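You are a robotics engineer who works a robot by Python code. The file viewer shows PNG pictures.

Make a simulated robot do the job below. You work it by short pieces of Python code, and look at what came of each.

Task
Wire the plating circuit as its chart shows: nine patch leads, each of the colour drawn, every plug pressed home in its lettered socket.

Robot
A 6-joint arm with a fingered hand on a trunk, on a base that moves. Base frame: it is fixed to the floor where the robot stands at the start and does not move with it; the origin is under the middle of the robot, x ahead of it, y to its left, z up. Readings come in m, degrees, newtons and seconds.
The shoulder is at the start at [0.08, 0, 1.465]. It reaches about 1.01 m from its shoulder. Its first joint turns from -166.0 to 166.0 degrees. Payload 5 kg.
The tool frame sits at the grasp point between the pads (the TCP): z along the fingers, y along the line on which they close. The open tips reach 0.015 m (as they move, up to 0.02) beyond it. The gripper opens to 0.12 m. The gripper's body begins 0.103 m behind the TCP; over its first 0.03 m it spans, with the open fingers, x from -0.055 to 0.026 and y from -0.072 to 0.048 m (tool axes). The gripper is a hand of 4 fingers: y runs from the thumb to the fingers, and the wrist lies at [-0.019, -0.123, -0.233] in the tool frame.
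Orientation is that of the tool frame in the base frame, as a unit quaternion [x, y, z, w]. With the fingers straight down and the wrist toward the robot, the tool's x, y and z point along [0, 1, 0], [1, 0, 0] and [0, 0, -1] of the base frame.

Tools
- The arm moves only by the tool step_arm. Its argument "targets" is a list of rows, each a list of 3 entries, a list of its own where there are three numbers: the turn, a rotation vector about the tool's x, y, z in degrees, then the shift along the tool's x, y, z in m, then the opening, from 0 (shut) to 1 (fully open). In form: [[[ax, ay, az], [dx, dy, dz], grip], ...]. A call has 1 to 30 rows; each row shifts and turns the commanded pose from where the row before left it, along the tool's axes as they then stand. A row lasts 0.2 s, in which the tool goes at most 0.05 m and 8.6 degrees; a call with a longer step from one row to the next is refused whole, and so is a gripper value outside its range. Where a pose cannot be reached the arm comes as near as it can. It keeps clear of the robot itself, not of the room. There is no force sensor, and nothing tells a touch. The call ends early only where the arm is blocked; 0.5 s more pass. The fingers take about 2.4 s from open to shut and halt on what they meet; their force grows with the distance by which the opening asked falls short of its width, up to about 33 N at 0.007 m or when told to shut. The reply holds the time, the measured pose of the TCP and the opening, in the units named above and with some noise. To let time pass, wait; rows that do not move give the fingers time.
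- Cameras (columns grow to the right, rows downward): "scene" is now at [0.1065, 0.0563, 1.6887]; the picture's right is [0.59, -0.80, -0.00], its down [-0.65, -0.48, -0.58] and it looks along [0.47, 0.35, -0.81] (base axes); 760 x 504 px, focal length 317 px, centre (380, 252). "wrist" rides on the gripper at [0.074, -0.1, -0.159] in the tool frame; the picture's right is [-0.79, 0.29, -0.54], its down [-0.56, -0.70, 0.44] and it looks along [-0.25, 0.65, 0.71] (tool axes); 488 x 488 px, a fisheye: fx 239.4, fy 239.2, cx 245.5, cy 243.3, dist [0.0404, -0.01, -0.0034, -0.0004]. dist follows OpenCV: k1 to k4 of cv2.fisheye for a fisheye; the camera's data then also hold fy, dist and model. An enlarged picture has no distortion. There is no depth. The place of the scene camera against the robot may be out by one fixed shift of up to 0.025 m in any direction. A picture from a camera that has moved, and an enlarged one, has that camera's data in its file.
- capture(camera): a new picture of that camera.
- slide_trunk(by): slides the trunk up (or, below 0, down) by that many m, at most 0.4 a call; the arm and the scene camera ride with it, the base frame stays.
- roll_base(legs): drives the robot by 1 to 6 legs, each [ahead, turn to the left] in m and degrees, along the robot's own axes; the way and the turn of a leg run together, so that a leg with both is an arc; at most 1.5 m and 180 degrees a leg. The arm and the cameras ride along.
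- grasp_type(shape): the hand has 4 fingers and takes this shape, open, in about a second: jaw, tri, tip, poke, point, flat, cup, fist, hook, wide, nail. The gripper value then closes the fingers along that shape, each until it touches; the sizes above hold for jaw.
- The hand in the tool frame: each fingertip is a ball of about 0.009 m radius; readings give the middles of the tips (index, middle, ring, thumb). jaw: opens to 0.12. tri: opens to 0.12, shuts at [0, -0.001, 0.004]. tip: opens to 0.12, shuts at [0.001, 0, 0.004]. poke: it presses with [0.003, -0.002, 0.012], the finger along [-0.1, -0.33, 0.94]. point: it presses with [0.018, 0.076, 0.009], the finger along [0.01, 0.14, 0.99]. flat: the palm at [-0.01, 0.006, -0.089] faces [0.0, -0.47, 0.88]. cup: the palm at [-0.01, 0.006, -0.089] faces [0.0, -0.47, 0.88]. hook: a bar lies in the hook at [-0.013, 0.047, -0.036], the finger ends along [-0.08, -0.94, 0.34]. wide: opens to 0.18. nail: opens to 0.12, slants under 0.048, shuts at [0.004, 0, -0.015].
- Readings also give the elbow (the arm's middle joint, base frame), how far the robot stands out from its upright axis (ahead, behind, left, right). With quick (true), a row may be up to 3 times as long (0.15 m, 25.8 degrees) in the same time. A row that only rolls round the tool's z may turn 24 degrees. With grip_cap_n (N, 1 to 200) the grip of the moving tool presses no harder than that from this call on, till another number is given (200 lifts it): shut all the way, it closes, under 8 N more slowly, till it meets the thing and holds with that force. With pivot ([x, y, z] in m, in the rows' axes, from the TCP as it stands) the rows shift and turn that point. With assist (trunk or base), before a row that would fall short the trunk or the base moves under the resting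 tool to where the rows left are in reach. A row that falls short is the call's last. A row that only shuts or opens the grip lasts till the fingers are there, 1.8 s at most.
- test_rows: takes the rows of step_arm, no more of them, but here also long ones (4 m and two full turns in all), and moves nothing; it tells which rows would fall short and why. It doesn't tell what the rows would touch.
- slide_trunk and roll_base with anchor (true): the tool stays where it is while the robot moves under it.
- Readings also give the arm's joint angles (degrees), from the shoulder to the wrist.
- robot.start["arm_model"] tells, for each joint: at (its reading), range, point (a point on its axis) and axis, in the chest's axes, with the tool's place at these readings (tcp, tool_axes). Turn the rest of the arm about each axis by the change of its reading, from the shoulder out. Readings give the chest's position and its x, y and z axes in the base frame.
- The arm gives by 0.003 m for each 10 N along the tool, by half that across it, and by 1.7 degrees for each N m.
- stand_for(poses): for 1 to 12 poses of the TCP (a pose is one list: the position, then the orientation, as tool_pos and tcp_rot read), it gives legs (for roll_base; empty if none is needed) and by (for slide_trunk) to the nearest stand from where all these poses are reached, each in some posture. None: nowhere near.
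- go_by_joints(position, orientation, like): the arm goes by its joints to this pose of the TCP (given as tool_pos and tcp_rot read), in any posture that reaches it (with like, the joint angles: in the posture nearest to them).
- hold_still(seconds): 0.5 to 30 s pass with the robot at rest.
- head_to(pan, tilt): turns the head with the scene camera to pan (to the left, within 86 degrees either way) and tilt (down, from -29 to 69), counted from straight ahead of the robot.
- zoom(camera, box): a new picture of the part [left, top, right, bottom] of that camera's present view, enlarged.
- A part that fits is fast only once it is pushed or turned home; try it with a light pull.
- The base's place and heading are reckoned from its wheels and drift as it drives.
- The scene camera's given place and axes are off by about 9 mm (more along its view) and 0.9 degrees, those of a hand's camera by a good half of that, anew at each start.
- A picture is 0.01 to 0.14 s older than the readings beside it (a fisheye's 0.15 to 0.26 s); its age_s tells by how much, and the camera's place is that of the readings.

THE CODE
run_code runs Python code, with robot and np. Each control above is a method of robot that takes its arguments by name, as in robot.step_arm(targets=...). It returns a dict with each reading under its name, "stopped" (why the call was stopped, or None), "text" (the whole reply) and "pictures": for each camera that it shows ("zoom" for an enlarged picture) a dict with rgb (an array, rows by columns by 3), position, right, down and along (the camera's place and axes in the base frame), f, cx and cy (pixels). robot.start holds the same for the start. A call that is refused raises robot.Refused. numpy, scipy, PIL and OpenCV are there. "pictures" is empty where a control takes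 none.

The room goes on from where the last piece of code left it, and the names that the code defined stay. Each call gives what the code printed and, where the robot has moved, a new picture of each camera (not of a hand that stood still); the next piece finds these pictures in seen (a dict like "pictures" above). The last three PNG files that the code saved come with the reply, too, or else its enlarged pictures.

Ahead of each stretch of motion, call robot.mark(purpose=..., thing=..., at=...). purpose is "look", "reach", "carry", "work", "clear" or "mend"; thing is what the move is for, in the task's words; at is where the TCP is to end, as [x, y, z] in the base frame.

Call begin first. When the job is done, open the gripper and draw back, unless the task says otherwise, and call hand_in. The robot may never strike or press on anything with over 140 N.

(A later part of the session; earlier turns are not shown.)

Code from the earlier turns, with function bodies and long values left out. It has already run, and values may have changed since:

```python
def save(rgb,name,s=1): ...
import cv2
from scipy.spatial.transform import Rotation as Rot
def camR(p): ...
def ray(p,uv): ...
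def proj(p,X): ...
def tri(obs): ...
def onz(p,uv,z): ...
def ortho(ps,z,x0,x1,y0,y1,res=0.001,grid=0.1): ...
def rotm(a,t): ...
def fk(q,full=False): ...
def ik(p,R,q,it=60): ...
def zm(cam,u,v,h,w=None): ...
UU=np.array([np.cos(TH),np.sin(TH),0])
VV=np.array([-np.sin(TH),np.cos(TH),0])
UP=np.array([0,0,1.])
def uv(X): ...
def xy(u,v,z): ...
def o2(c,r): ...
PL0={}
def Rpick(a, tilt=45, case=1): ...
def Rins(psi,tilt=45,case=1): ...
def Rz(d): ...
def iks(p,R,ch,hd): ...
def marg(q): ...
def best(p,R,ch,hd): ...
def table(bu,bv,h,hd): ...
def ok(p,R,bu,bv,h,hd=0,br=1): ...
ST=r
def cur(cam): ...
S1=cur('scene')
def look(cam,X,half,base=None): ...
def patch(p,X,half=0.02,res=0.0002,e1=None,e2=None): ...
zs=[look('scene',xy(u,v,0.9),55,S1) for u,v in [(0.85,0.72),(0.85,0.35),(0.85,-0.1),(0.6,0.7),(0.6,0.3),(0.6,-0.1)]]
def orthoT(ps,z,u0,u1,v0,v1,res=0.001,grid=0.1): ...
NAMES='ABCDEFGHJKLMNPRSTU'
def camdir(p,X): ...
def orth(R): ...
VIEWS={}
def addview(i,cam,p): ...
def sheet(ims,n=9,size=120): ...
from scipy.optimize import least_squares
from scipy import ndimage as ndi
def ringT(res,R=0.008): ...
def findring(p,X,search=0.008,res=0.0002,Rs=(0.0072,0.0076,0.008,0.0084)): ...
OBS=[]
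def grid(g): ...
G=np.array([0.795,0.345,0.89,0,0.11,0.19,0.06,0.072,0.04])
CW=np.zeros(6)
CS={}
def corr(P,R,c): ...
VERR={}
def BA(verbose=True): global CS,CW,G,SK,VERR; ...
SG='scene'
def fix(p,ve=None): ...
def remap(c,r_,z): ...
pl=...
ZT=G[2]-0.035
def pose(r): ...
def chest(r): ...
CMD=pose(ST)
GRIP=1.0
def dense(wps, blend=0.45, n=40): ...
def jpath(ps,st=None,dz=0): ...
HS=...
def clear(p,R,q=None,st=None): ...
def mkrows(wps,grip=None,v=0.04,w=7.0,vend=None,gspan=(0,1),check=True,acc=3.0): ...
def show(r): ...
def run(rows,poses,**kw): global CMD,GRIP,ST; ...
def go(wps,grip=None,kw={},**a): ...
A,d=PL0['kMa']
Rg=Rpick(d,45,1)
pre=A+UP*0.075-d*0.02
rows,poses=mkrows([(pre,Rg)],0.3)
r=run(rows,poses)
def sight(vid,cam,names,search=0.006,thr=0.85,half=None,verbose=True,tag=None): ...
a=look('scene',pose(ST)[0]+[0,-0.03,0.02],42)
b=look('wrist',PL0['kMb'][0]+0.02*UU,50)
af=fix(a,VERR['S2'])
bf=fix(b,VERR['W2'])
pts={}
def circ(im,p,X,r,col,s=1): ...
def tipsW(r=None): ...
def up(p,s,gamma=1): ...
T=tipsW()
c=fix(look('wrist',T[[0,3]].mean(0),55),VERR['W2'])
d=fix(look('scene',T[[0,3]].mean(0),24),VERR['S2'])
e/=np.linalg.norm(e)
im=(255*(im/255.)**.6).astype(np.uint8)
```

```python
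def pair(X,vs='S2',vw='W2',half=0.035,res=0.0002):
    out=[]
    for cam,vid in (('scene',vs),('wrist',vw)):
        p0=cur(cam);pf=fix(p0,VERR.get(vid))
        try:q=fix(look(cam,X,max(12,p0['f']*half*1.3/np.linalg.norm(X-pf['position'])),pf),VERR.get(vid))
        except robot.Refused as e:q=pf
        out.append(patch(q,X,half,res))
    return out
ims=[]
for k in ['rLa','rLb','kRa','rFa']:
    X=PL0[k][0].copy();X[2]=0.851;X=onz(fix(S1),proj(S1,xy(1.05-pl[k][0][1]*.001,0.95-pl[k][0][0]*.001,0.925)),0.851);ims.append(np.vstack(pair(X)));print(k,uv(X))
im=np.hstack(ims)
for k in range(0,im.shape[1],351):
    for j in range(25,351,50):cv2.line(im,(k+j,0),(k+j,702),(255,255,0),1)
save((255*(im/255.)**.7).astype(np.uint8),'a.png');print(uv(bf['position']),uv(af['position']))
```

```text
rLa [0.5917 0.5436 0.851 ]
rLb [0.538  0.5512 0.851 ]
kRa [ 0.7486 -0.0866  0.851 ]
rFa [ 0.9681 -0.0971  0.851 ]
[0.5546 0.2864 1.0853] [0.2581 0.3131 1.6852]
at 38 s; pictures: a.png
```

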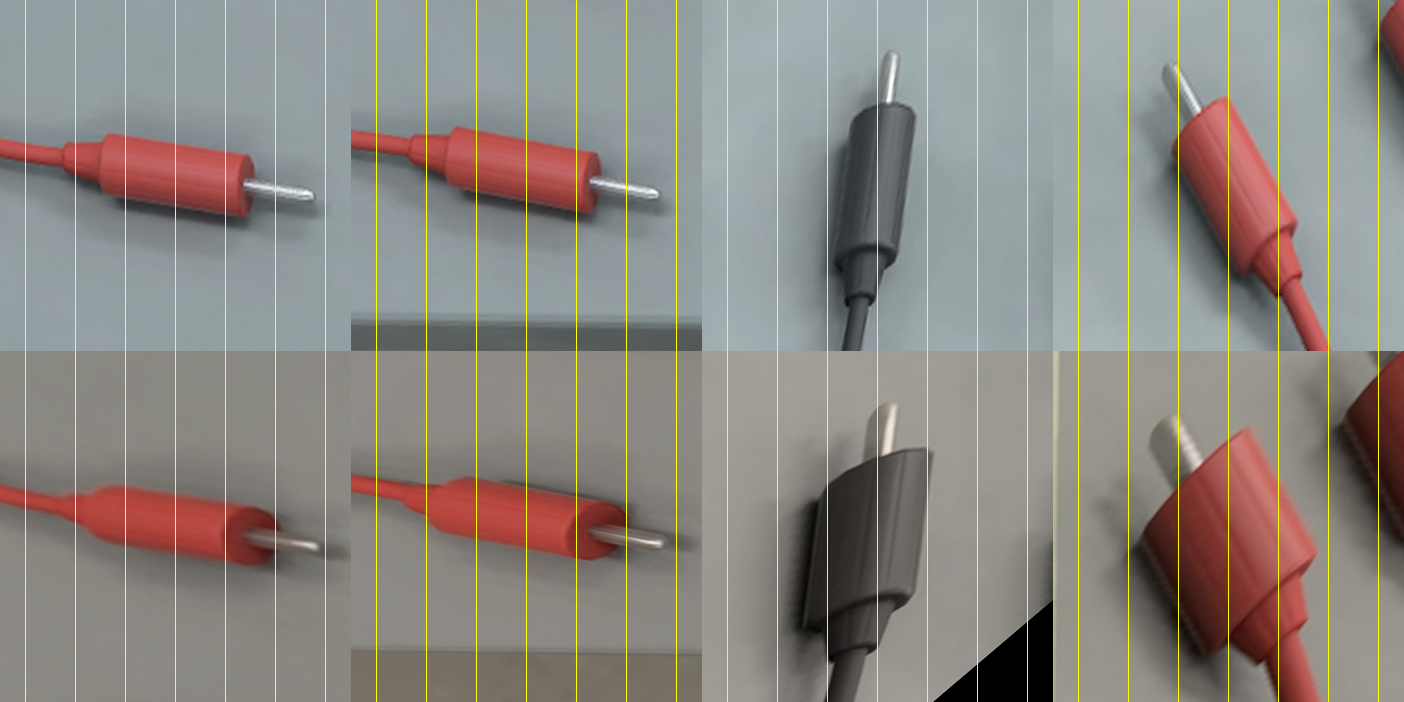

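```python
RB=0.0058;LB=0.0295;LP=0.0135;LR=0.008
ZT=G[2]-0.039
def plugpolys(p,F,a,pin=True):
    # F: centre of the body's front face, a: direction of the pin
    e1=np.cross(a,[0.3,0.5,0.81]);e1/=np.linalg.norm(e1);e2=np.cross(a,e1);t=np.linspace(0,2*np.pi,32,endpoint=False);C=np.cos(t)[:,None]*e1+np.sin(t)[:,None]*e2
    parts=[[(0,RB),(-LB,RB)],[(-LB,0.0038),(-LB-LR,0.0027)]]+([[(0,0.0016),(LP-0.0016,0.0016),(LP-0.0005,0.0011),(LP,0.0001)]] if pin else [])
    return [cv2.convexHull(proj(p,np.vstack([F+a*s+C*r for s,r in pt])).astype(np.float32))[:,0] for pt in parts]
def drawplug(im,p,F,a,s=1,col=(255,255,0)):
    for h in plugpolys(p,F,a):cv2.polylines(im,[np.round((h*s-.5)*16).astype(np.int32)],True,col,1,cv2.LINE_AA,4)
def colmask(rgb,col):
    f=rgb.astype(np.float32)+1;R,Gc,B=f[...,0],f[...,1],f[...,2]
    if col=='r':return np.clip((R/Gc-1.25)/0.5,0,1)
    if col=='b':return np.clip((B/R-1.35)/0.5,0,1)
    v=f.max(2);m=np.median(v);return np.clip((0.72-v/m)/0.2,0,1)
def fitflat(p,C,ang,col,z=None,wide=0.006):
    from scipy.optimize import minimize
    z=ZT+RB if z is None else z
    M=colmask(p['rgb'],col)*2-1;H,W=M.shape;Ms=cv2.GaussianBlur(M,(0,0),1.0)
    def par(x):
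        a=np.cos(np.radians(x[2]))*UU+np.sin(np.radians(x[2]))*VV;return xy(x[0]/1000,x[1]/1000,z)+a*LB/2,a
    cs=np.cumsum(Ms,1)
    def f(x):
        F,a=par(x);hs=plugpolys(p,F,a,False);al=np.vstack(hs);x0,y0=np.maximum(al.min(0).astype(int)-3,0);x1,y1=np.minimum(al.max(0).astype(int)+4,[W,H])
        if x1<=x0 or y1<=y0:return 0
        im=np.zeros((y1-y0,x1-x0),np.uint8)
        for h in hs:cv2.fillConvexPoly(im,np.round((h-.5-[x0,y0])*16).astype(np.int32),255,cv2.LINE_AA,4)
        return -(im/255.*Ms[y0:y1,x0:x1]).sum()
    c=uv(C)*1000;bst=None
    g=np.arange(-wide,wide+1e-9,0.003)*1000
    st=sorted([(f([c[0]+i,c[1]+j,ang+k]),(c[0]+i,c[1]+j,ang+k)) for i in g for j in g for k in (-15,0,15)])[:2]
    for _,x0 in st:
        x0=np.array(x0);s=minimize(f,x0,method='Nelder-Mead',options=dict(initial_simplex=np.vstack([x0,x0+np.diag([2,2,6])]),xatol=.03,fatol=.3))
        if bst is None or s.fun<bst.fun:bst=s
    return par(bst.x)+(bst.x[2],)
def crop(p,F,a,s=2,h=None):
    im=up(p,s,.75);drawplug(im,p,F,a,s);c=proj(p,F-a*0.012)*s;h=h or int(p['f']*s*0.036/((F-p['position'])@p['along']))
    return cv2.getRectSubPix(im,(2*h,2*h),(float(c[0]),float(c[1])))
ims=[];PLG={}
for k in ['kMa','kMb']:
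    p=fix(zs[4],VERR['S1']);C=onz(fix(S1),proj(S1,xy(1.05-pl[k][0][1]*.001,0.95-pl[k][0][0]*.001,0.925)),0.851);d=PL0[k][1]
    F,a_,ang=fitflat(p,C,np.degrees(np.arctan2(d@VV,d@UU)),'k');PLG[k]=(F,a_);print(k,uv(F),ang,uv(F+a_*LP));ims+=[crop(p,F,a_),crop(bf,F,a_)]
save(sheet(ims,4,350),'a.png')
```

```text
kMa [0.6854 0.3318 0.851 ] 63.14689815819859 [0.6915 0.3438 0.851 ]
kMb [0.6375 0.3542 0.851 ] 64.45004843977728 [0.6433 0.3664 0.851 ]
at 38 s; pictures: a.png
```

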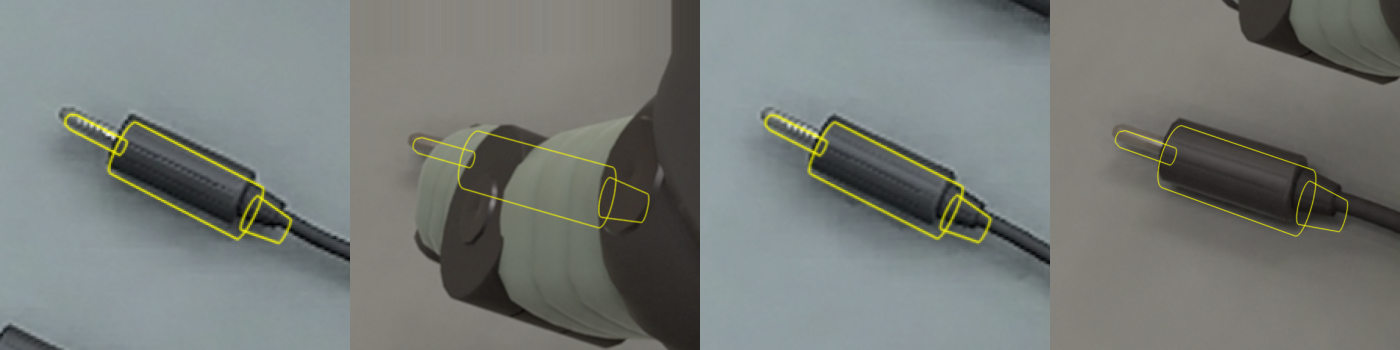

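```python
from scipy.optimize import minimize
def contour(p,F,a):
    # silhouette samples: 3D point, 3D outward normal, weight
    c=p['position']-F;n=np.cross(a,c);n/=np.linalg.norm(n);m=np.cross(n,a);P=[];N=[];Wt=[]
    for sg in (1,-1):
        for s in np.linspace(-LB+.002,-.002,12):P.append(F+a*s+sg*n*RB);N.append(sg*n);Wt.append(1)
        for s in np.linspace(0.004,LP-0.002,7):P.append(F+a*s+sg*n*0.00165);N.append(sg*n);Wt.append(1)
        for s in np.linspace(.35,.9,3):P.append(F-a*(LB+LR*s)+sg*n*(0.0038-0.0011*s));N.append(sg*n);Wt.append(.7)
    for t in np.radians([-65,-50,-35,35,50,65]):
        e=m*np.cos(t)+n*np.sin(t);P.append(F+e*RB);N.append(a);Wt.append(1.2)
        P.append(F-a*LB+e*RB);N.append(-a);Wt.append(.5)
    for k in range(1):P.append(F+a*LP);N.append(a);Wt.append(3)
    return np.array(P),np.array(N),np.array(Wt)
def gradims(p,sig):
    f=np.log(p['rgb'].astype(np.float32)+12);f=cv2.GaussianBlur(f,(0,0),sig)
    return np.gradient(f,axis=1)*sig,np.gradient(f,axis=0)*sig
def escore(p,gr,F,a,occ=None):
    P,N,Wt=contour(p,F,a);m=proj(p,P);d=proj(p,P+N*0.0005)-m;d/=np.linalg.norm(d,axis=1)[:,None]+1e-9
    mx=(m[:,0]-.5).astype(np.float32)[None];my=(m[:,1]-.5).astype(np.float32)[None]
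    def samp(g):
        return np.stack([ndi.map_coordinates(g[...,c],[my[0],mx[0]],order=1) for c in range(3)],1)
    e=np.linalg.norm(samp(gr[0])*d[:,:1]+samp(gr[1])*d[:,1:],axis=1)
    if occ is not None:Wt=Wt*(1-ndi.map_coordinates(occ,[my[0],mx[0]],order=1))
    return (np.sqrt(e+0.002)*Wt).sum()
def refine(views,par,x0,step,prior=None,scales=(0.0008,0.00035,0.0002),occs=None):
    x=np.array(x0,float)
    for k,sc in enumerate(scales):
        F,a=par(x);gs=[gradims(p,max(0.8,sc*p['f']/((F-p['position'])@p['along']))) for p in views]
        f=lambda y:-sum(escore(p,g,*par(y),None if occs is None else occs[i]) for i,(p,g) in enumerate(zip(views,gs)))+(prior(y) if prior else 0)
        s=minimize(f,x,method='Nelder-Mead',options=dict(initial_simplex=np.vstack([x,x+np.diag(step)/(k+1)]),xatol=.02,fatol=.005));x=s.x
    return x,-s.fun
def flatpar(x,z=None):
    a=np.cos(np.radians(x[2]))*UU+np.sin(np.radians(x[2]))*VV;return xy(x[0]/1000,x[1]/1000,ZT+RB if z is None else z)+a*LB/2,a
def locate(p,C,ang,col,z=None,wide=0.006):
    F,a,ang=fitflat(p,C,ang,col,z,wide);c=uv(F-a*LB/2)*1000
    x,s=refine([p],lambda y:flatpar(y,z),[c[0],c[1],ang],[1,1,2]);F,a=flatpar(x,z);return F,a,x[2],s
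ims=[]
for k in ['kMa','kMb']:
    p=fix(zs[4],VERR['S1']);F,a_=PLG[k];F,a_,ang,s=locate(p,F-a_*LB/2,64,'k');PLG[k]=(F,a_);print(k,uv(F),ang,uv(F+a_*LP),s);ims+=[crop(p,F,a_),crop(bf,F,a_)]
save(sheet(ims,4,350),'a.png')
```

```text
kMa [0.6871 0.3327 0.851 ] 65.58575426679894 [0.6927 0.345  0.851 ] 32.033994530771004
kMb [0.6397 0.3545 0.851 ] 64.29428269481494 [0.6455 0.3667 0.851 ] 31.201956879879603
at 38 s; pictures: a.png
```

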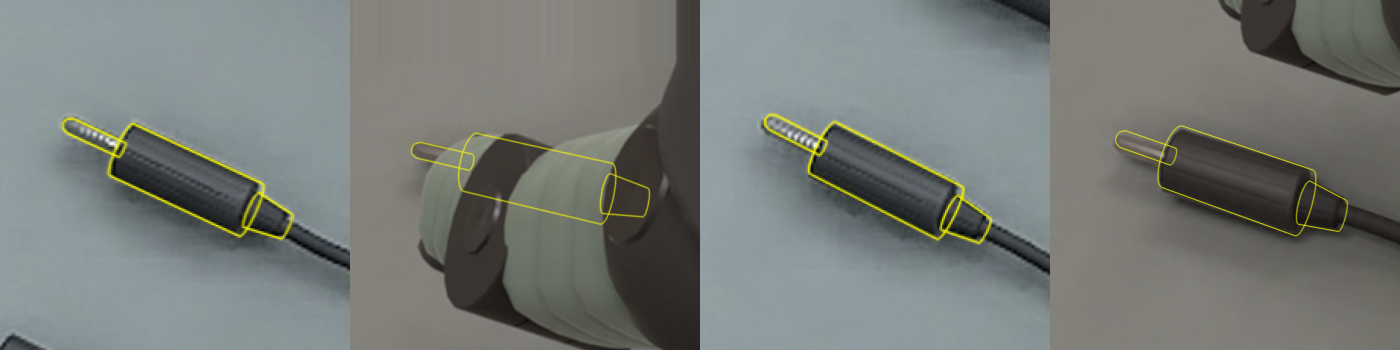

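```python
PINCH=np.array([0.0005,0,0.0042])
def sync():
    global CMD
    CMD=pose(ST)
def grasp_pose(F,a,tilt=45,case=1,back=0.018,h=0.009,roll=1.3):
    R=Rpick(a,tilt,case)@rotm(np.array([1.,0,0]),np.radians(-roll))
    X=F-a*back;X[2]=ZT+h
    return X-R@PINCH,R
sync();F,a_=PLG['kMa'];pg,Rg=grasp_pose(F,a_,45,1)
robot.mark(purpose='reach',thing='black lead, first plug',at=pg.tolist())
r=go([(pg+UP*0.03-a_*0.004,Rg),(pg+UP*0.004,Rg)],0.22,v=0.025,gspan=(0,.5))
T=tipsW();print(np.array([uv(t) for t in T]),ZT)
def two(X,hw=50,hs=24,plug=None,tips=True):
    ims=[]
    for cam,h in (('wrist',hw),('scene',hs)):
        p=fix(look(cam,X,h,fix(cur(cam))));s=700/p['rgb'].shape[0];im=up(p,s,.7)
        if tips:
            for t in tipsW()[[0,3]]:circ(im,p,t,0.009,(0,255,255),s)
        if plug is not None:drawplug(im,p,*plug,s)
        w=im.shape[1];ims.append(im[:,(w-700)//2:(w-700)//2+700])
    save(np.hstack(ims),'two.png')
two(F-a_*0.018,plug=(F,a_))
```

```text
plan: rows 6 margin 37 jump 0 min|j6| 47 clear [0.016 0.294 0.004] qend [ 22. -11.   0. 100.  43. -47.   3.]
t 39.9 stop None tcp [0.6793 0.3136 0.8644] err mm [1.  0.3 3.6] deg [ 0.06  0.05 -0.09] w 0.0257 tips [0.0013, 0.0218, 0.0048] [0.0017, -0.0222, 0.005]
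[[0.7008 0.3082 0.8623]
 [0.6555 0.2734 0.8949]
 [0.6423 0.2535 0.8881]
 [0.6612 0.3274 0.8617]] 0.8452146513325909
at 40 s; pictures: scene, wrist, two.png
```

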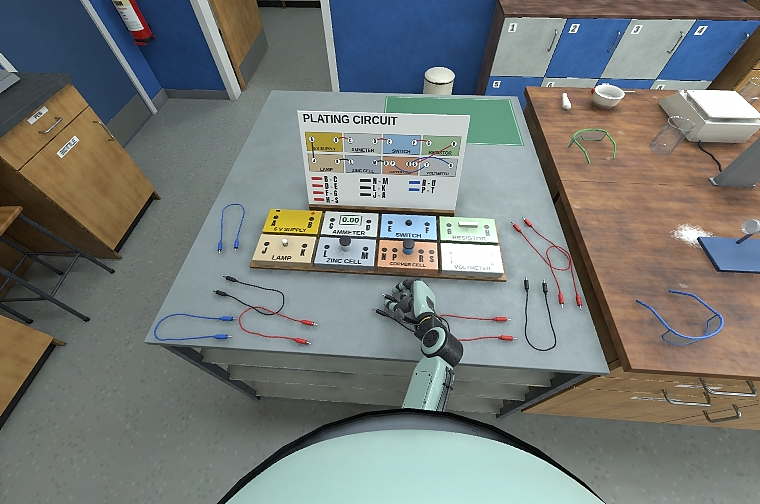

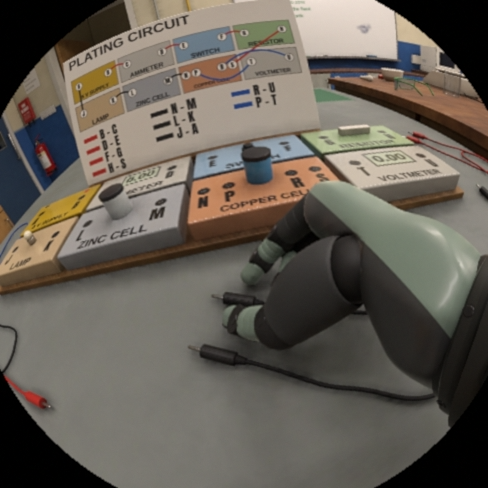

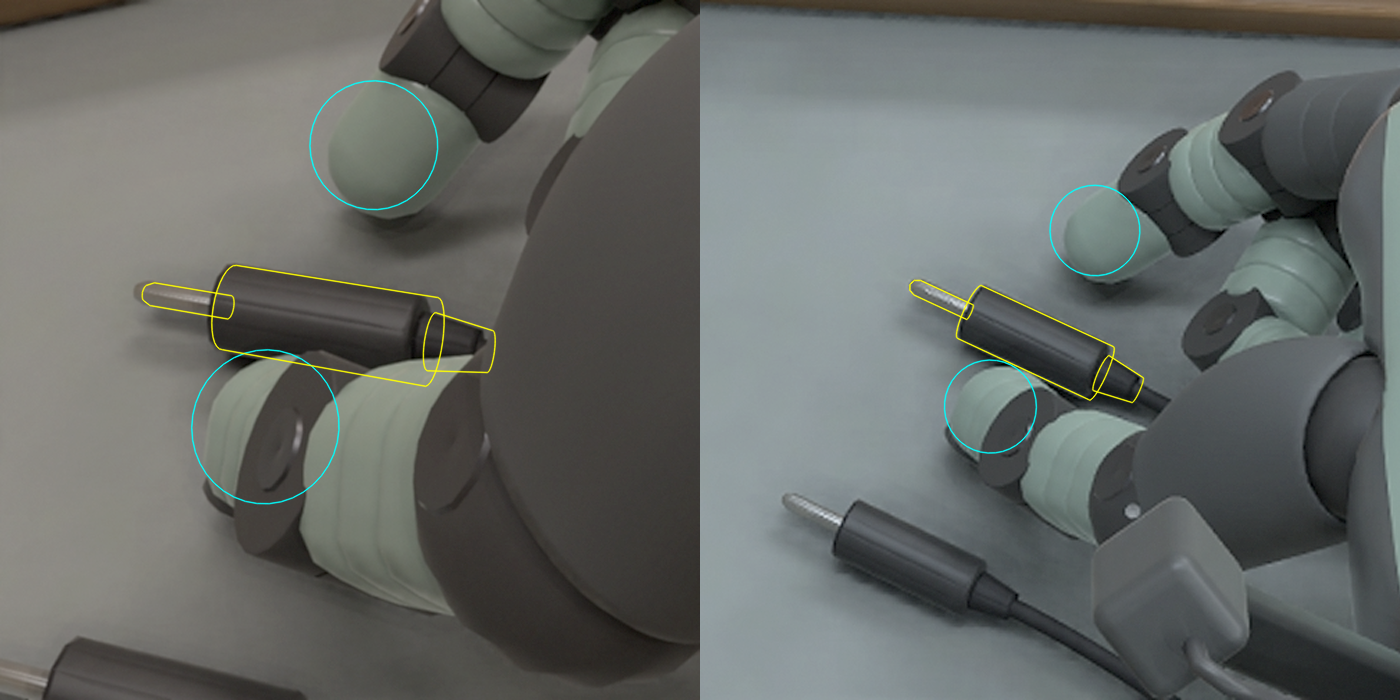

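```python
print(ST['pictures'].keys())
for p in [ST['pictures'].get('wrist'),seen['wrist'],cur('wrist')]:
    if p is not None:print(uv(p['position']),p['along'],p['age_s'])
p,R=pose(ST);print(uv(p+R@np.array([0.074,-0.1,-0.159])))
p0,R0=pose(robot.start);w0=robot.start['pictures']['wrist'];TC=R0.T@(w0['position']-p0);RC=R0.T@orth(camR(w0));print(TC,RC)
def camtool(w=None):
    w=w or cur('wrist');R=orth(camR(w))@RC.T;return w['position']-R@TC,R
print(uv(camtool()[0]),uv(p),uv(CMD[0]))
sight('W3','wrist',NAMES,0.005);BA()
```

```text
dict_keys([])
[0.5596 0.3027 1.0275] [ 0.7192  0.1701 -0.6736] 0.178
[0.5596 0.3027 1.0275] [ 0.7192  0.1701 -0.6736] 0.178
[0.5607 0.3029 1.0274]
[ 0.0732 -0.1013 -0.1579] [[-0.7896 -0.5597 -0.2514]
 [ 0.2877 -0.6997  0.654 ]
 [-0.542   0.4441  0.7135]]
[0.6786 0.3134 0.8654] [0.6793 0.3136 0.8644] [0.6782 0.3133 0.8608]
A 0 [0. 0.] | B 0 [0. 0.] | C 0.41 [3.1 4.8] | D 0.95 [2.6 3. ] | E 0.96 [2.4 2.3] | F 0.95 [2.1 1.5] | G 0.95 [1.8 1.3] | H 0.95 [1.5 1.6] | J 0 [0. 0.] | K 0 [0. 0.] | L 0.95 [2.4 5. ] | M 0.96 [2.4 2.8] | N 0.97 [2.3 1.9] | P 0.96 [2.3 1.5] | R 0.96 [2.3 0.7] | S 0.96 [2.3 0.5] | T 0.96 [2.2 0.2] | U 0.95 [ 2.2 -0. ] | 
rms 0.46 G [ 0.8245  0.369   0.8914 -0.4661  0.1094  0.1888  0.0596  0.0716  0.0398] 
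 sd [0.0035 0.0013 0.0025 0.1236 0.0005 0.0009 0.0003 0.0004 0.0002] 
CW [-0.0016 -0.0026 -0.0023  0.0018 -0.0048 -0.0062] sd [0.0017 0.0013 0.0039 0.0008 0.0016 0.0017] 
CS {'scene': array([-0.0086, -0.0037,  0.0165,  0.0017, -0.0124,  0.0025])}
at 40 s; pictures: 183_zoom.png, 184_zoom.png, 185_zoom.png
```

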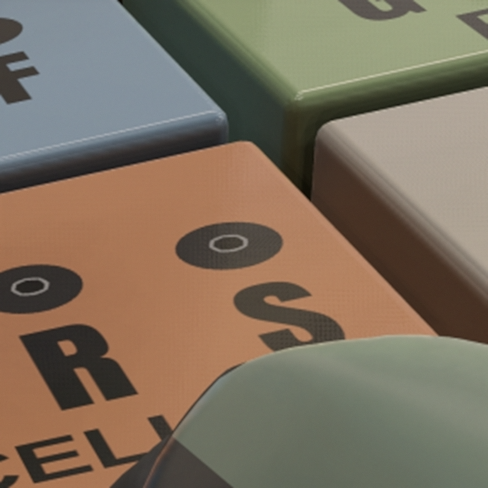

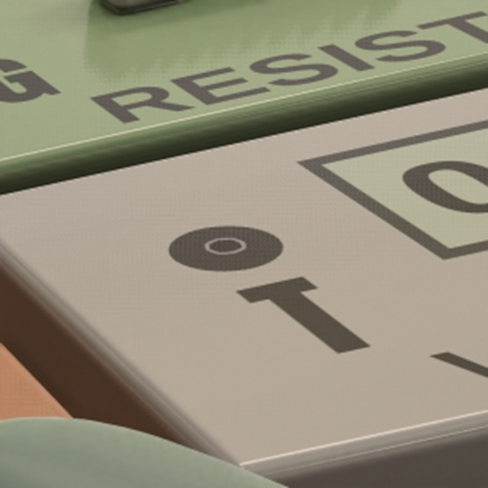

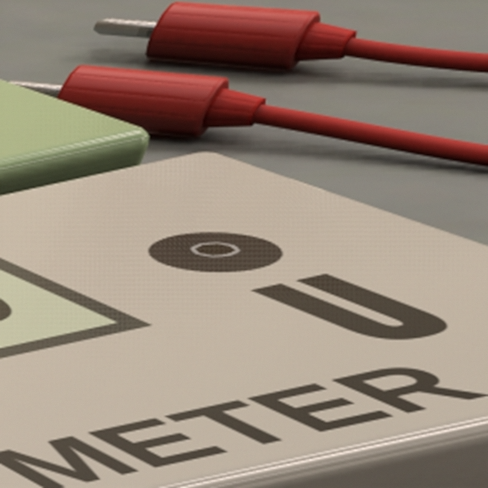

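```python
rd=[([0.5863,-0.1039,1.1483],[0.707,0.707,0,0],(w0['position'],orth(camR(w0)))),([0.656,0.3703,1.1488],[0.608,0.794,0,0],VIEWS['W1'][1:]),([0.6561,0.3703,1.1486],[0.607,0.795,0,-0.001],VIEWS['W1'][1:]),([0.5925,0.4375,0.9203],[0.717,0.583,0.295,-0.242],VIEWS['W2'][1:]),(ST['tool_pos'],ST['tcp_rot'],VIEWS['W3'][1:])]
for p,q,(P,R) in rd:
    Rt=R@RC.T;print(Rt.T@(P-p),np.degrees(Rot.from_matrix(Rot.from_quat(q).as_matrix().T@Rt).as_rotvec()))
print({k:(v[:3]*1000).round(2).tolist()+np.degrees(v[3:]).round(3).tolist() for k,v in VERR.items()})
print(ST['text'])
ch,hd=chest(ST);pf,Rf=fk(np.array(ST['joint angles']));print(Rz(hd)@pf+ch)
```

```text
[ 0.0732 -0.1013 -0.1579] [ 0. -0. -0.]
[ 0.0749 -0.101  -0.1574] [ 0.0449 -0.1009  0.0067]
[ 0.0749 -0.1011 -0.1576] [-0.0246 -0.1918  0.1674]
[ 0.0727 -0.1003 -0.1582] [ 0.0187  0.0985 -0.0268]
[ 0.0736 -0.1018 -0.159 ] [ 0.321  -0.0138 -0.0293]
{'S1': [-0.0, 0.0, 0.02, -0.0, -0.004, 0.001], 'W1': [-0.0, -0.04, 0.16, -0.016, 0.025, 0.047], 'W2': [-0.04, -0.18, -0.46, -0.055, -0.269, -0.115], 'S2': [-0.0, -0.0, -0.01, 0.001, 0.001, 0.0], 'W3': [0.03, 0.22, 0.21, 0.087, 0.09, 0.03]}
time: 39.9
tool_pos: [0.5992, 0.448, 0.8644]
tcp_rot: [0.722, 0.576, 0.305, -0.232]
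grip_width: 0.0257
shape: tip
fingertips: [[0.0013, 0.0218, 0.0048], [-0.0112, -0.0039, -0.0545], [-0.0327, -0.0074, -0.0665], [0.0017, -0.0222, 0.005]]
joint angles: [22.4, -11.0, 0.0, 99.9, 42.7, -47.6, 3.7]
elbow: [0.1032, 0.3448, 1.0534]
joints allow a turn about the tool's z of: [120.0, -160.0]
trunk travel left (down, up): [-0.744, 0.096]
robot x, y, heading: [0.0647, 0.315, 15.2]
stands out: [0.593, 0.296, 0.338, 0.338]
chest position: [0.0622, 0.3193, 1.4654]
chest axes: [[0.9652, 0.2615, 0.0005], [-0.2615, 0.9652, 0.0001], [-0.0004, -0.0002, 1.0]]
head pan, tilt: [0.1, 54.9]
[0.5985 0.4484 0.8642]
at 40 s; pictures: none, as the robot has not moved
```

```python
ZT=G[2]-0.0383;RB=0.0057;LB=0.029;LP=0.0133;LR=0.0078
p=fix(zs[4],VERR['S1'])
for k in ['kMa','kMb']:
    C=onz(fix(S1),proj(S1,xy(1.05-pl[k][0][1]*.001,0.95-pl[k][0][0]*.001,0.925)),ZT+RB)
    F,a_,ang,s=locate(p,C,64,'k');PLG[k]=(F,a_);print(k,uv(F),ang,s)
F,a_=PLG['kMa'];pg2,Rg2=grasp_pose(F,a_,45,1);print('want',uv(pg2),'is',uv(pose(ST)[0]),'cmd',uv(CMD[0]),ZT)
def nudge(d,grip=None,n=1,hold=0,**kw):
    p,R=CMD;g=GRIP if grip is None else grip;d=np.array(d,float)
    rows=[[[0,0,0],(R.T@d/n).tolist(),float(g)] for i in range(n)]+[[[0,0,0],[0,0,0],float(g)]]*hold
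    return run(rows,[(p+d*min(i+1,n)/n,R) for i in range(n+hold)],**kw)
def setgrip(g,**kw): return run([[[0,0,0],[0,0,0],float(g)]],[CMD],**kw)
dd=pg2-pose(ST)[0];dd[2]=0.0025
robot.mark(purpose='reach',thing='black lead, first plug',at=pg2.tolist())
p_,R_=CMD
r=run([[[0,0,0],(R_.T@dd).tolist(),0.2],[[0,0,0],[0,0,0],0.0]],[(p_+dd,R_)]*2,grip_cap_n=20)
two(F-a_*0.018,plug=(F,a_))
```

```text
kMa [0.6857 0.3358 0.8588] 63.58937246082306 30.928332589238188
kMb [0.6384 0.3575 0.8588] 64.36553636579819 31.11817936601333
want [0.6761 0.3168 0.8647] is [0.6793 0.3136 0.8644] cmd [0.6782 0.3133 0.8608] 0.8531204358843842
t 41.8 stop None tcp [0.6767 0.3158 0.8676] err mm [ 1.7 -0.6  4.3] deg [ 0.14  0.21 -0.23] w 0.0033 tips [0.0032, 0.0056, 0.0036] [0.0023, -0.0059, 0.0018]
at 42 s; pictures: scene, wrist, two.png
```

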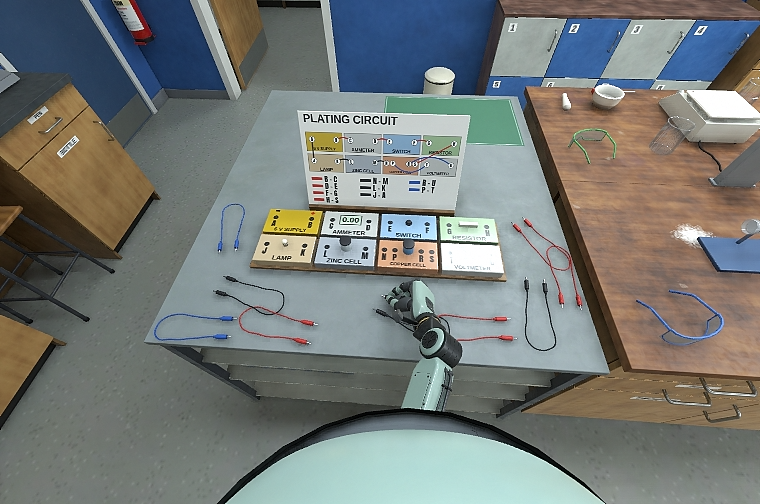

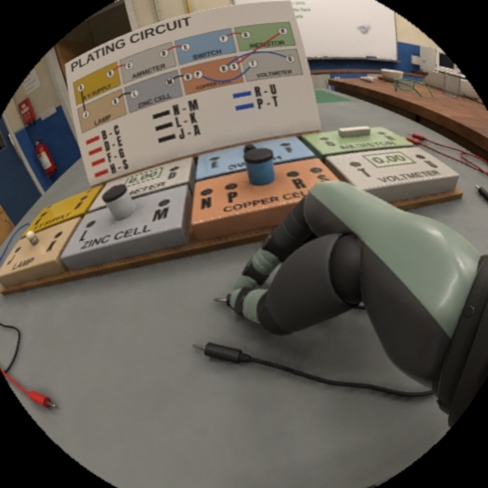

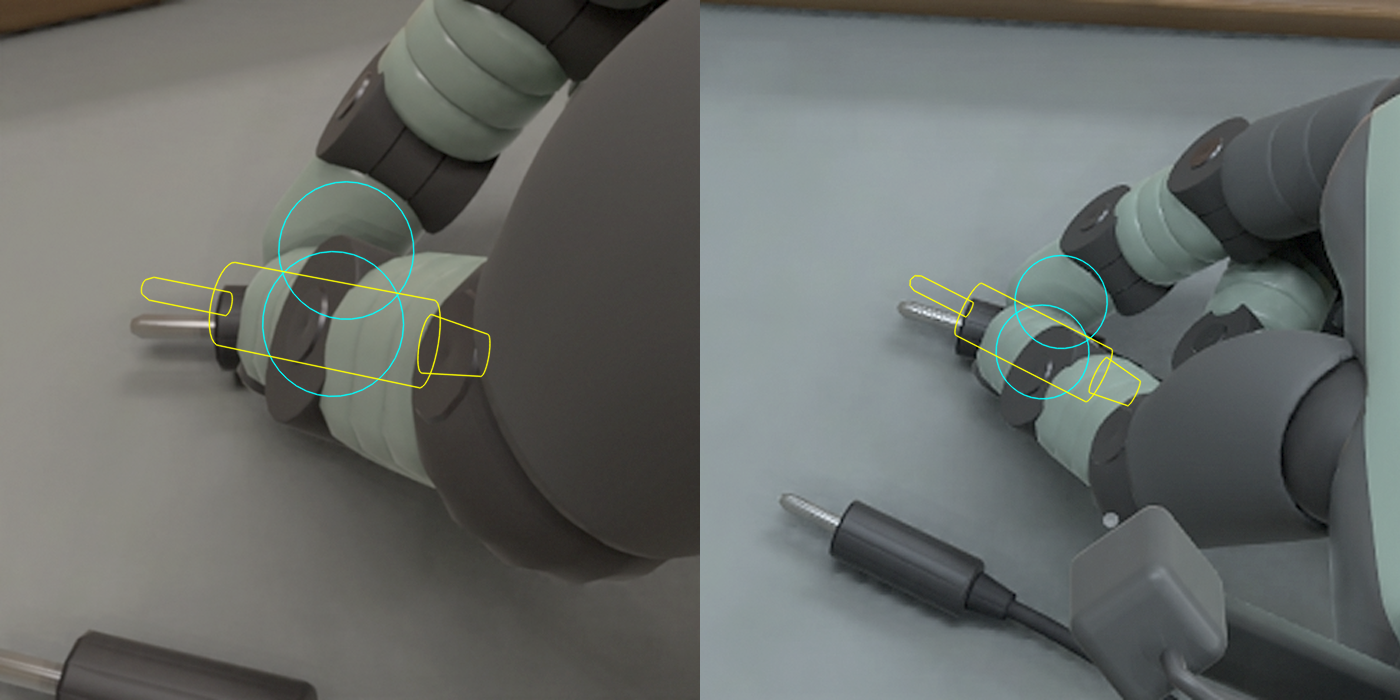

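```python
print(ST['fingertips'],ST['joint angles'])
for i in range(3):
    r=robot.hold_still(seconds=0.5);w=cur('wrist');p,R=pose(r);Rt=orth(camR(w))@RC.T
    print(r['time'],uv(p),r['tcp_rot'],uv(w['position']),w['along'],Rt.T@(w['position']-p),r['fingertips'],r['joint angles'])
ST=r
sight('W4','wrist',NAMES,0.004);BA()
print({k:(v[:3]*1000).round(2).tolist()+np.degrees(v[3:]).round(3).tolist() for k,v in VERR.items()})
```

```text
[[0.0032, 0.0056, 0.0036], [-0.0112, -0.0034, -0.0618], [-0.0332, -0.0077, -0.0707], [0.0023, -0.0059, 0.0018]] [22.1, -11.6, 0.0, 100.9, 42.5, -47.5, 4.2]
42.3 [0.6766 0.3156 0.8678] [0.72, 0.577, 0.307, -0.233] [0.5562 0.3051 1.0299] [ 0.7241  0.17   -0.6684] [ 0.0738 -0.1015 -0.1586] [[0.0032, 0.0056, 0.0036], [-0.0112, -0.0034, -0.0618], [-0.0335, -0.0069, -0.072], [0.0006, -0.0073, 0.0021]] [22.2, -11.6, 0.0, 100.9, 42.6, -47.5, 4.2]
42.8 [0.6766 0.3159 0.8675] [0.72, 0.577, 0.307, -0.233] [0.5561 0.3056 1.0296] [ 0.7245  0.1697 -0.6681] [ 0.0739 -0.1015 -0.1586] [[0.0032, 0.0056, 0.0036], [-0.0114, -0.0041, -0.0607], [-0.0332, -0.007, -0.0701], [0.0006, -0.0073, 0.0021]] [22.1, -11.6, 0.0, 100.9, 42.6, -47.3, 4.2]
43.4 [0.6766 0.3159 0.8676] [0.72, 0.577, 0.307, -0.233] [0.5561 0.3056 1.0296] [ 0.7245  0.1697 -0.6681] [ 0.0738 -0.1015 -0.1585] [[0.0032, 0.0056, 0.0036], [-0.0114, -0.0041, -0.0607], [-0.0332, -0.007, -0.0701], [0.0006, -0.0073, 0.0021]] [22.1, -11.6, 0.0, 100.9, 42.6, -47.3, 4.2]
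A 0.96 [-0.8  0.7] | B 0.96 [-0.4  0.8] | C 0.49 [0.6 1.1] | D 0.96 [0.3 0.7] | E 0.95 [0.5 0.6] | F 0.96 [0.9 0.5] | G 0.96 [1.1 0.4] | H 0.96 [1.6 0.1] | J 0.95 [-0.9  0.2] | K 0.97 [-0.5  0.3] | L 0.95 [-0.3  0.4] | M 0.96 [0.1 0.4] | N 0.97 [0.2 0.3] | P 0.97 [0.4 0.3] | R 0.97 [0.6 0.3] | S 0.97 [0.8 0.3] | T 0.97 [0.9 0.2] | U 0.96 [ 1.2 -0. ] | 
rms 0.47 G [ 0.8242  0.3692  0.8918 -0.4659  0.1093  0.1887  0.0596  0.0715  0.0397] 
 sd [0.0035 0.0012 0.0023 0.1123 0.0005 0.0008 0.0003 0.0003 0.0002] 
CW [-0.002  -0.0025 -0.0027  0.0019 -0.0041 -0.0056] sd [0.0016 0.0012 0.0039 0.0007 0.0015 0.0015] 
CS {'scene': array([-0.0088, -0.0036,  0.0165,  0.0017, -0.0124,  0.0025])}
{'S1': [-0.0, 0.0, 0.01, -0.0, -0.004, 0.001], 'W1': [-0.0, -0.04, 0.16, -0.008, 0.001, 0.018], 'W2': [0.04, -0.21, -0.41, -0.059, -0.311, -0.148], 'S2': [-0.0, -0.0, -0.01, 0.001, 0.001, 0.0], 'W3': [0.08, 0.16, 0.25, 0.084, 0.055, 0.0], 'W4': [-0.13, 0.07, -0.06, -0.005, 0.05, 0.077]}
at 43 s; pictures: scene, wrist, 214_zoom.png, 215_zoom.png, 216_zoom.png
```

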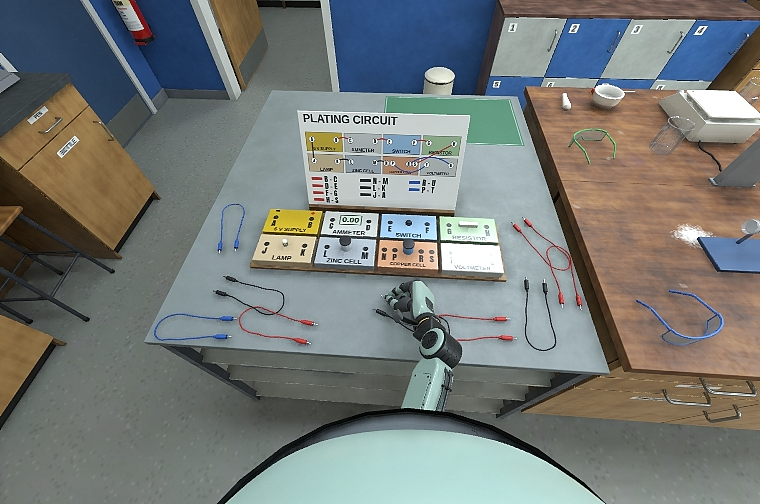

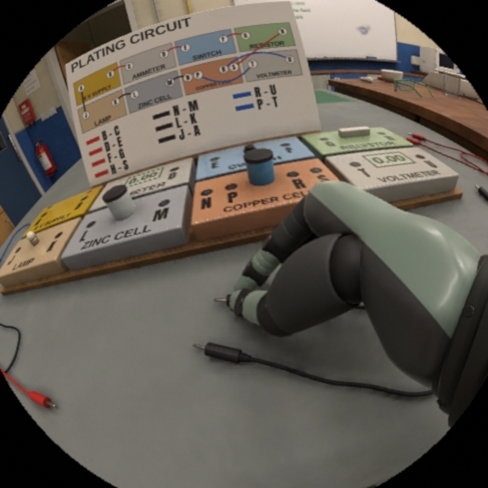

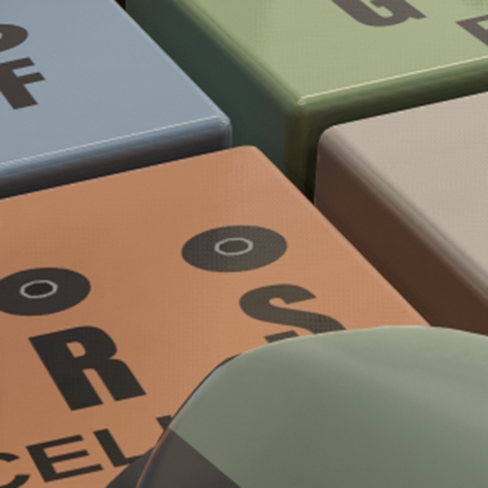

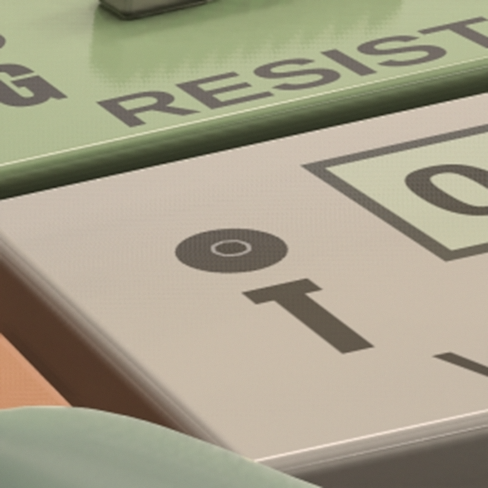

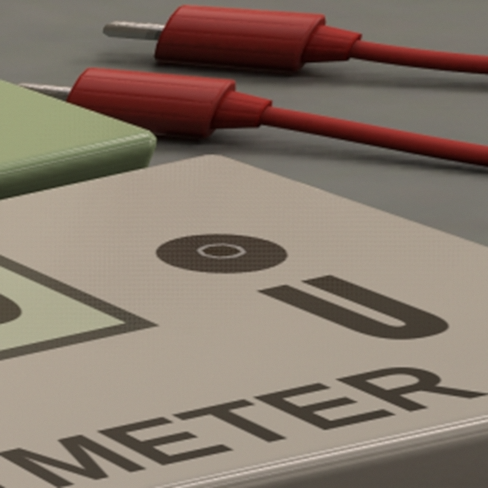

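```python
TCN=np.array([0.0738,-0.1013,-0.1584])
RD={'W1':([0.656,0.3703,1.1488],[0.6075,0.7945,0,-0.0003]),'W2':([0.5925,0.4375,0.9203],[0.717,0.583,0.295,-0.242]),'W3':([0.5992,0.448,0.8644],[0.722,0.576,0.305,-0.232]),'W4':(ST['tool_pos'],ST['tcp_rot'])}
VC=dict(VIEWS)
def rep(): print({k:(v[:3]*1000).round(2).tolist()+np.degrees(v[3:]).round(2).tolist() for k,v in VERR.items() if k[0]=='W'})
for k,(p,q) in RD.items():
    R=Rot.from_quat(q).as_matrix();VIEWS[k]=('wrist',np.array(p)+R@TCN,R@RC)
BA();rep()
VT=dict(VIEWS)
# camera poses from the pictures alone (grid fixed), expressed in the tool reading's frame
def pnp(i,V):
    cam,P,R=V[i];o=[(k,d) for j,k,d in OBS if j==i]
    def f(x):
        P2,R2=corr(P,R,x);c=(np.array([SK[k] for k,d in o])-P2)@R2;c/=np.linalg.norm(c,axis=1)[:,None];return np.cross(c,np.array([d for k,d in o])).ravel()
    s=least_squares(f,np.zeros(6));return s.x,np.sqrt(np.mean(s.fun**2))
for V in (VC,VT):
    for i in RD:
        x,e=pnp(i,V);print(i,(x[:3]*1000).round(2),np.degrees(x[3:]).round(2),'%.5f'%e)
```

```text
rms 0.59 G [ 0.826   0.3675  0.8915 -0.4379  0.1105  0.1909  0.0603  0.0723  0.0402] 
 sd [0.0039 0.0013 0.0026 0.1163 0.0005 0.0008 0.0003 0.0003 0.0002] 
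CW [ 0.0011 -0.0036 -0.0046  0.0003 -0.0049 -0.007 ] sd [0.0016 0.0013 0.0044 0.0007 0.0016 0.0015] 
CS {'scene': array([-0.0065, -0.0054,  0.0066,  0.001 , -0.0128,  0.0022])}
{'W1': [-0.01, -0.04, 0.12, -0.04, 0.08, 0.04], 'W2': [0.63, -0.45, 0.07, 0.01, -0.35, -0.04], 'W3': [0.12, 0.06, 0.02, -0.03, -0.07, -0.04], 'W4': [-1.26, 0.37, -0.25, 0.07, 0.2, 0.03]}
W1 [ 2.69 -3.01 -5.38] [ 0.07 -0.29 -0.33] 0.00004
W2 [ 0.59 -4.35 -5.59] [-0.03 -0.57 -0.49] 0.00004
W3 [ 0.5  -2.9  -4.16] [ 0.23 -0.19 -0.34] 0.00002
W4 [ 0.23 -3.27 -4.67] [ 0.08 -0.19 -0.26] 0.00002
W1 [ 0.9  -3.73 -4.65] [-0.03 -0.18 -0.36] 0.00004
W2 [ 1.95 -4.21 -4.56] [ 0.   -0.66 -0.45] 0.00004
W3 [ 1.37 -3.56 -4.65] [-0.01 -0.38 -0.45] 0.00002
W4 [-0.29 -3.07 -4.89] [ 0.11 -0.07 -0.37] 0.00002
at 43 s; pictures: none, as the robot has not moved
```

```python
VIEWS.update(VC);DIM=np.array([0.11,0.19,0.06,0.072,0.04])
BOARD={0:G[:4].copy()};VB={i:0 for i in VIEWS};BI=0
def BA(verbose=True):
    global G,CW,SK,CS,VERR,ZT
    ids=[i for i in VIEWS if any(o[0]==i for o in OBS)];sg=sorted({VIEWS[i][0] for i in ids if VIEWS[i][0]!='wrist'});bs=sorted({VB.setdefault(i,BI) for i in ids})
    # each view's pose against the board comes from its own picture; only the mounts and the board are fitted
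    def un(x): return x[:6],{s:x[6+6*n:12+6*n] for n,s in enumerate(sg)},x[6+6*len(sg)],{b:x[7+6*len(sg)+3*n:10+6*len(sg)+3*n] for n,b in enumerate(bs)}
    def gv(b,z): return np.array([b[0],b[1],z,b[2]])
    for i in ids:
        if i not in PNP:PNP[i]=pnpB(i)
    def errs(x):
        cw,cs,z,bb=un(x);out={}
        for i in ids:
            cam,P,R=VIEWS[i];g=gv(bb[VB[i]],z);Rb=Rz(g[3]);Pt=xy(*g[:3])+Rb@PNP[i][0];Rt=Rb@PNP[i][1]
            out[i]=np.r_[R.T@(Pt-P),Rot.from_matrix(R.T@Rt).as_rotvec()]-(cw if cam=='wrist' else cs[cam])
        return out
    def f(x):
        cw,cs,z,bb=un(x);res=[cw[:3]/0.004,cw[3:]/0.007]
        for s in sg:res+=[cs[s][:3]/0.015,cs[s][3:]/0.012]
        for i,e in errs(x).items():res.append(PNP[i][2]@e)
        return np.concatenate(res)
    x0=np.r_[CW,np.concatenate([CS.get(s,np.zeros(6)) for s in sg]),G[2],np.concatenate([BOARD[b][[0,1,3]] for b in bs])]
    s=least_squares(f,x0,loss='soft_l1',f_scale=2,x_scale='jac');CW,cs,z,bb=un(s.x);CS.update(cs);VERR=errs(s.x)
    for b in bs:BOARD[b]=gv(bb[b],z)
    G=np.r_[BOARD[BI],DIM];SK=grid(G);ZT=G[2]-0.0385
    sd=np.sqrt(np.diag(np.linalg.inv(s.jac.T@s.jac)))
    if verbose:print('rms',np.sqrt(np.mean(s.fun**2)).round(2),'G',G[:4],'sdz %.4f'%sd[6+6*len(sg)],'CW',CW,'sd',sd[:6],'CS',CS[SG])
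SKB=grid(np.r_[0,0,0,0,DIM]);PNP={}
def pnpB(i):
    # camera pose in the board's frame, and a weight matrix for its difference from the reading
    cam,P,R=VIEWS[i];g=BOARD[VB.setdefault(i,BI)];Rb=Rz(g[3]);o=[(k,d) for j,k,d in OBS if j==i]
    P,R=corr(P,R,CW if cam=='wrist' else CS.get(cam,np.zeros(6)));P=Rb.T@(P-xy(*g[:3]));R=Rb.T@R
    pr=np.r_[[1/0.01]*3,[1/0.02]*3] if len(o)>=4 else np.r_[[1/0.002]*3,[1/0.003]*3]
    def f(x):
        P2,R2=corr(P,R,x);c=(np.array([SKB[k] for k,d in o])-P2)@R2;c/=np.linalg.norm(c,axis=1)[:,None];return np.r_[np.cross(c,np.array([d for k,d in o])).ravel()/0.00012,x*pr]
    s=least_squares(f,np.zeros(6),loss='soft_l1',f_scale=2,x_scale='jac');C=np.linalg.inv(s.jac.T@s.jac)+np.diag(([0.0006]*3+[0.0025]*3) if cam=='wrist' else ([0.0004]*3+[0.0008]*3))**2
    return corr(P,R,s.x)+(np.linalg.cholesky(np.linalg.inv(C)).T,)
BA();rep()
robot.mark(purpose='mend',thing='black lead, first plug',at=CMD[0].tolist())
r=setgrip(0.2)
```

```text
rms 0.58 G [ 0.8257  0.3673  0.8894 -0.5362] sdz 0.0021 CW [ 0.0002 -0.0018 -0.0022  0.0015 -0.0039 -0.0048] sd [0.001  0.0013 0.0039 0.0013 0.0025 0.0026] CS [-0.0074 -0.0038  0.0127  0.0011 -0.0118  0.0036]
{'W1': [-0.05, -0.03, -0.02, -0.06, -0.02, 0.01], 'W2': [0.17, -0.77, -0.66, -0.09, -0.27, -0.15], 'W3': [0.08, 0.51, 0.55, 0.16, 0.1, 0.01], 'W4': [-0.19, 0.15, 0.05, 0.02, 0.1, 0.08]}
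t 44.6 stop None tcp [0.6762 0.318  0.8657] err mm [1.1 1.5 2.4] deg [ 0.03  0.17 -0.18] w 0.0237 tips [0.0008, 0.022, 0.005] [0.0002, -0.0232, 0.003]
at 45 s; pictures: scene, wrist
```

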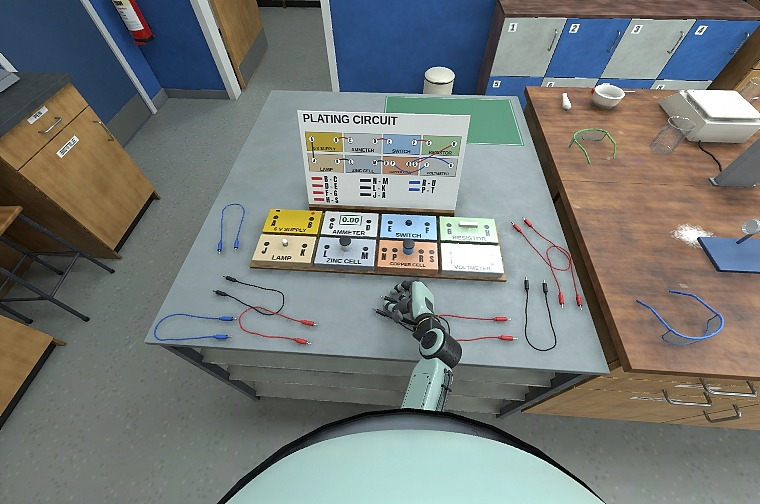

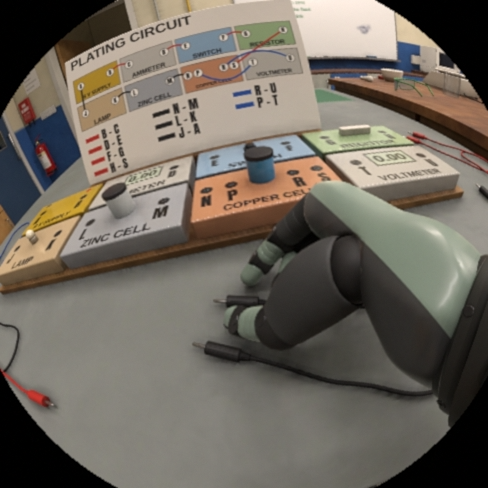

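```python
RB=0.0056;LB=0.029;LP=0.0133
def SV(p): return fix(p,VERR.get(SVID))
SVID='S2'
def find(C,ang,col,wide=0.004,z=None,half=22):
    p=SV(look('scene',C,half,SV(cur('scene'))));F,a,ang,s=locate(p,C,ang,col,z,wide);print('plug',uv(F),'ang %.1f score %.1f'%(ang,s));return F,a,p
F,a_=PLG['kMa'];F,a_,p=find(F-a_*LB/2,75,'k');save(crop(p,F,a_),'a.png')
pg,Rg=grasp_pose(F,a_,45,1);print(uv(pg))
sync();pg[2]=CMD[0][2]-0.003
r=go([(pg,Rg)]);r=nudge([0,0,-0.003])
two(F-a_*0.018,plug=(F,a_))
```

```text
plug [0.6668 0.2978 0.8565] ang 58.2 score 12.9
[0.6555 0.2798 0.8625]
plan: rows 4 margin 44 jump 0 min|j6| 45 clear [ 0.012  0.292 -0.   ] qend [ 27. -15.   0. 103.  41. -45.   6.]
t 46.0 stop None tcp [0.6553 0.2794 0.8633] err mm [-0.2 -0.4  0.6] deg [0.02 0.37 0.2 ] w 0.0248 tips [0.001, 0.0202, 0.0051] [0.0027, -0.0211, 0.0037]
t 46.6 stop None tcp [0.6553 0.2794 0.8633] err mm [-0.2 -0.4  3.6] deg [0.17 0.34 0.27] w 0.0249 tips [0.0004, 0.0196, 0.0036] [0.0027, -0.0211, 0.0037]
at 47 s; pictures: scene, wrist, a.png, two.png
```

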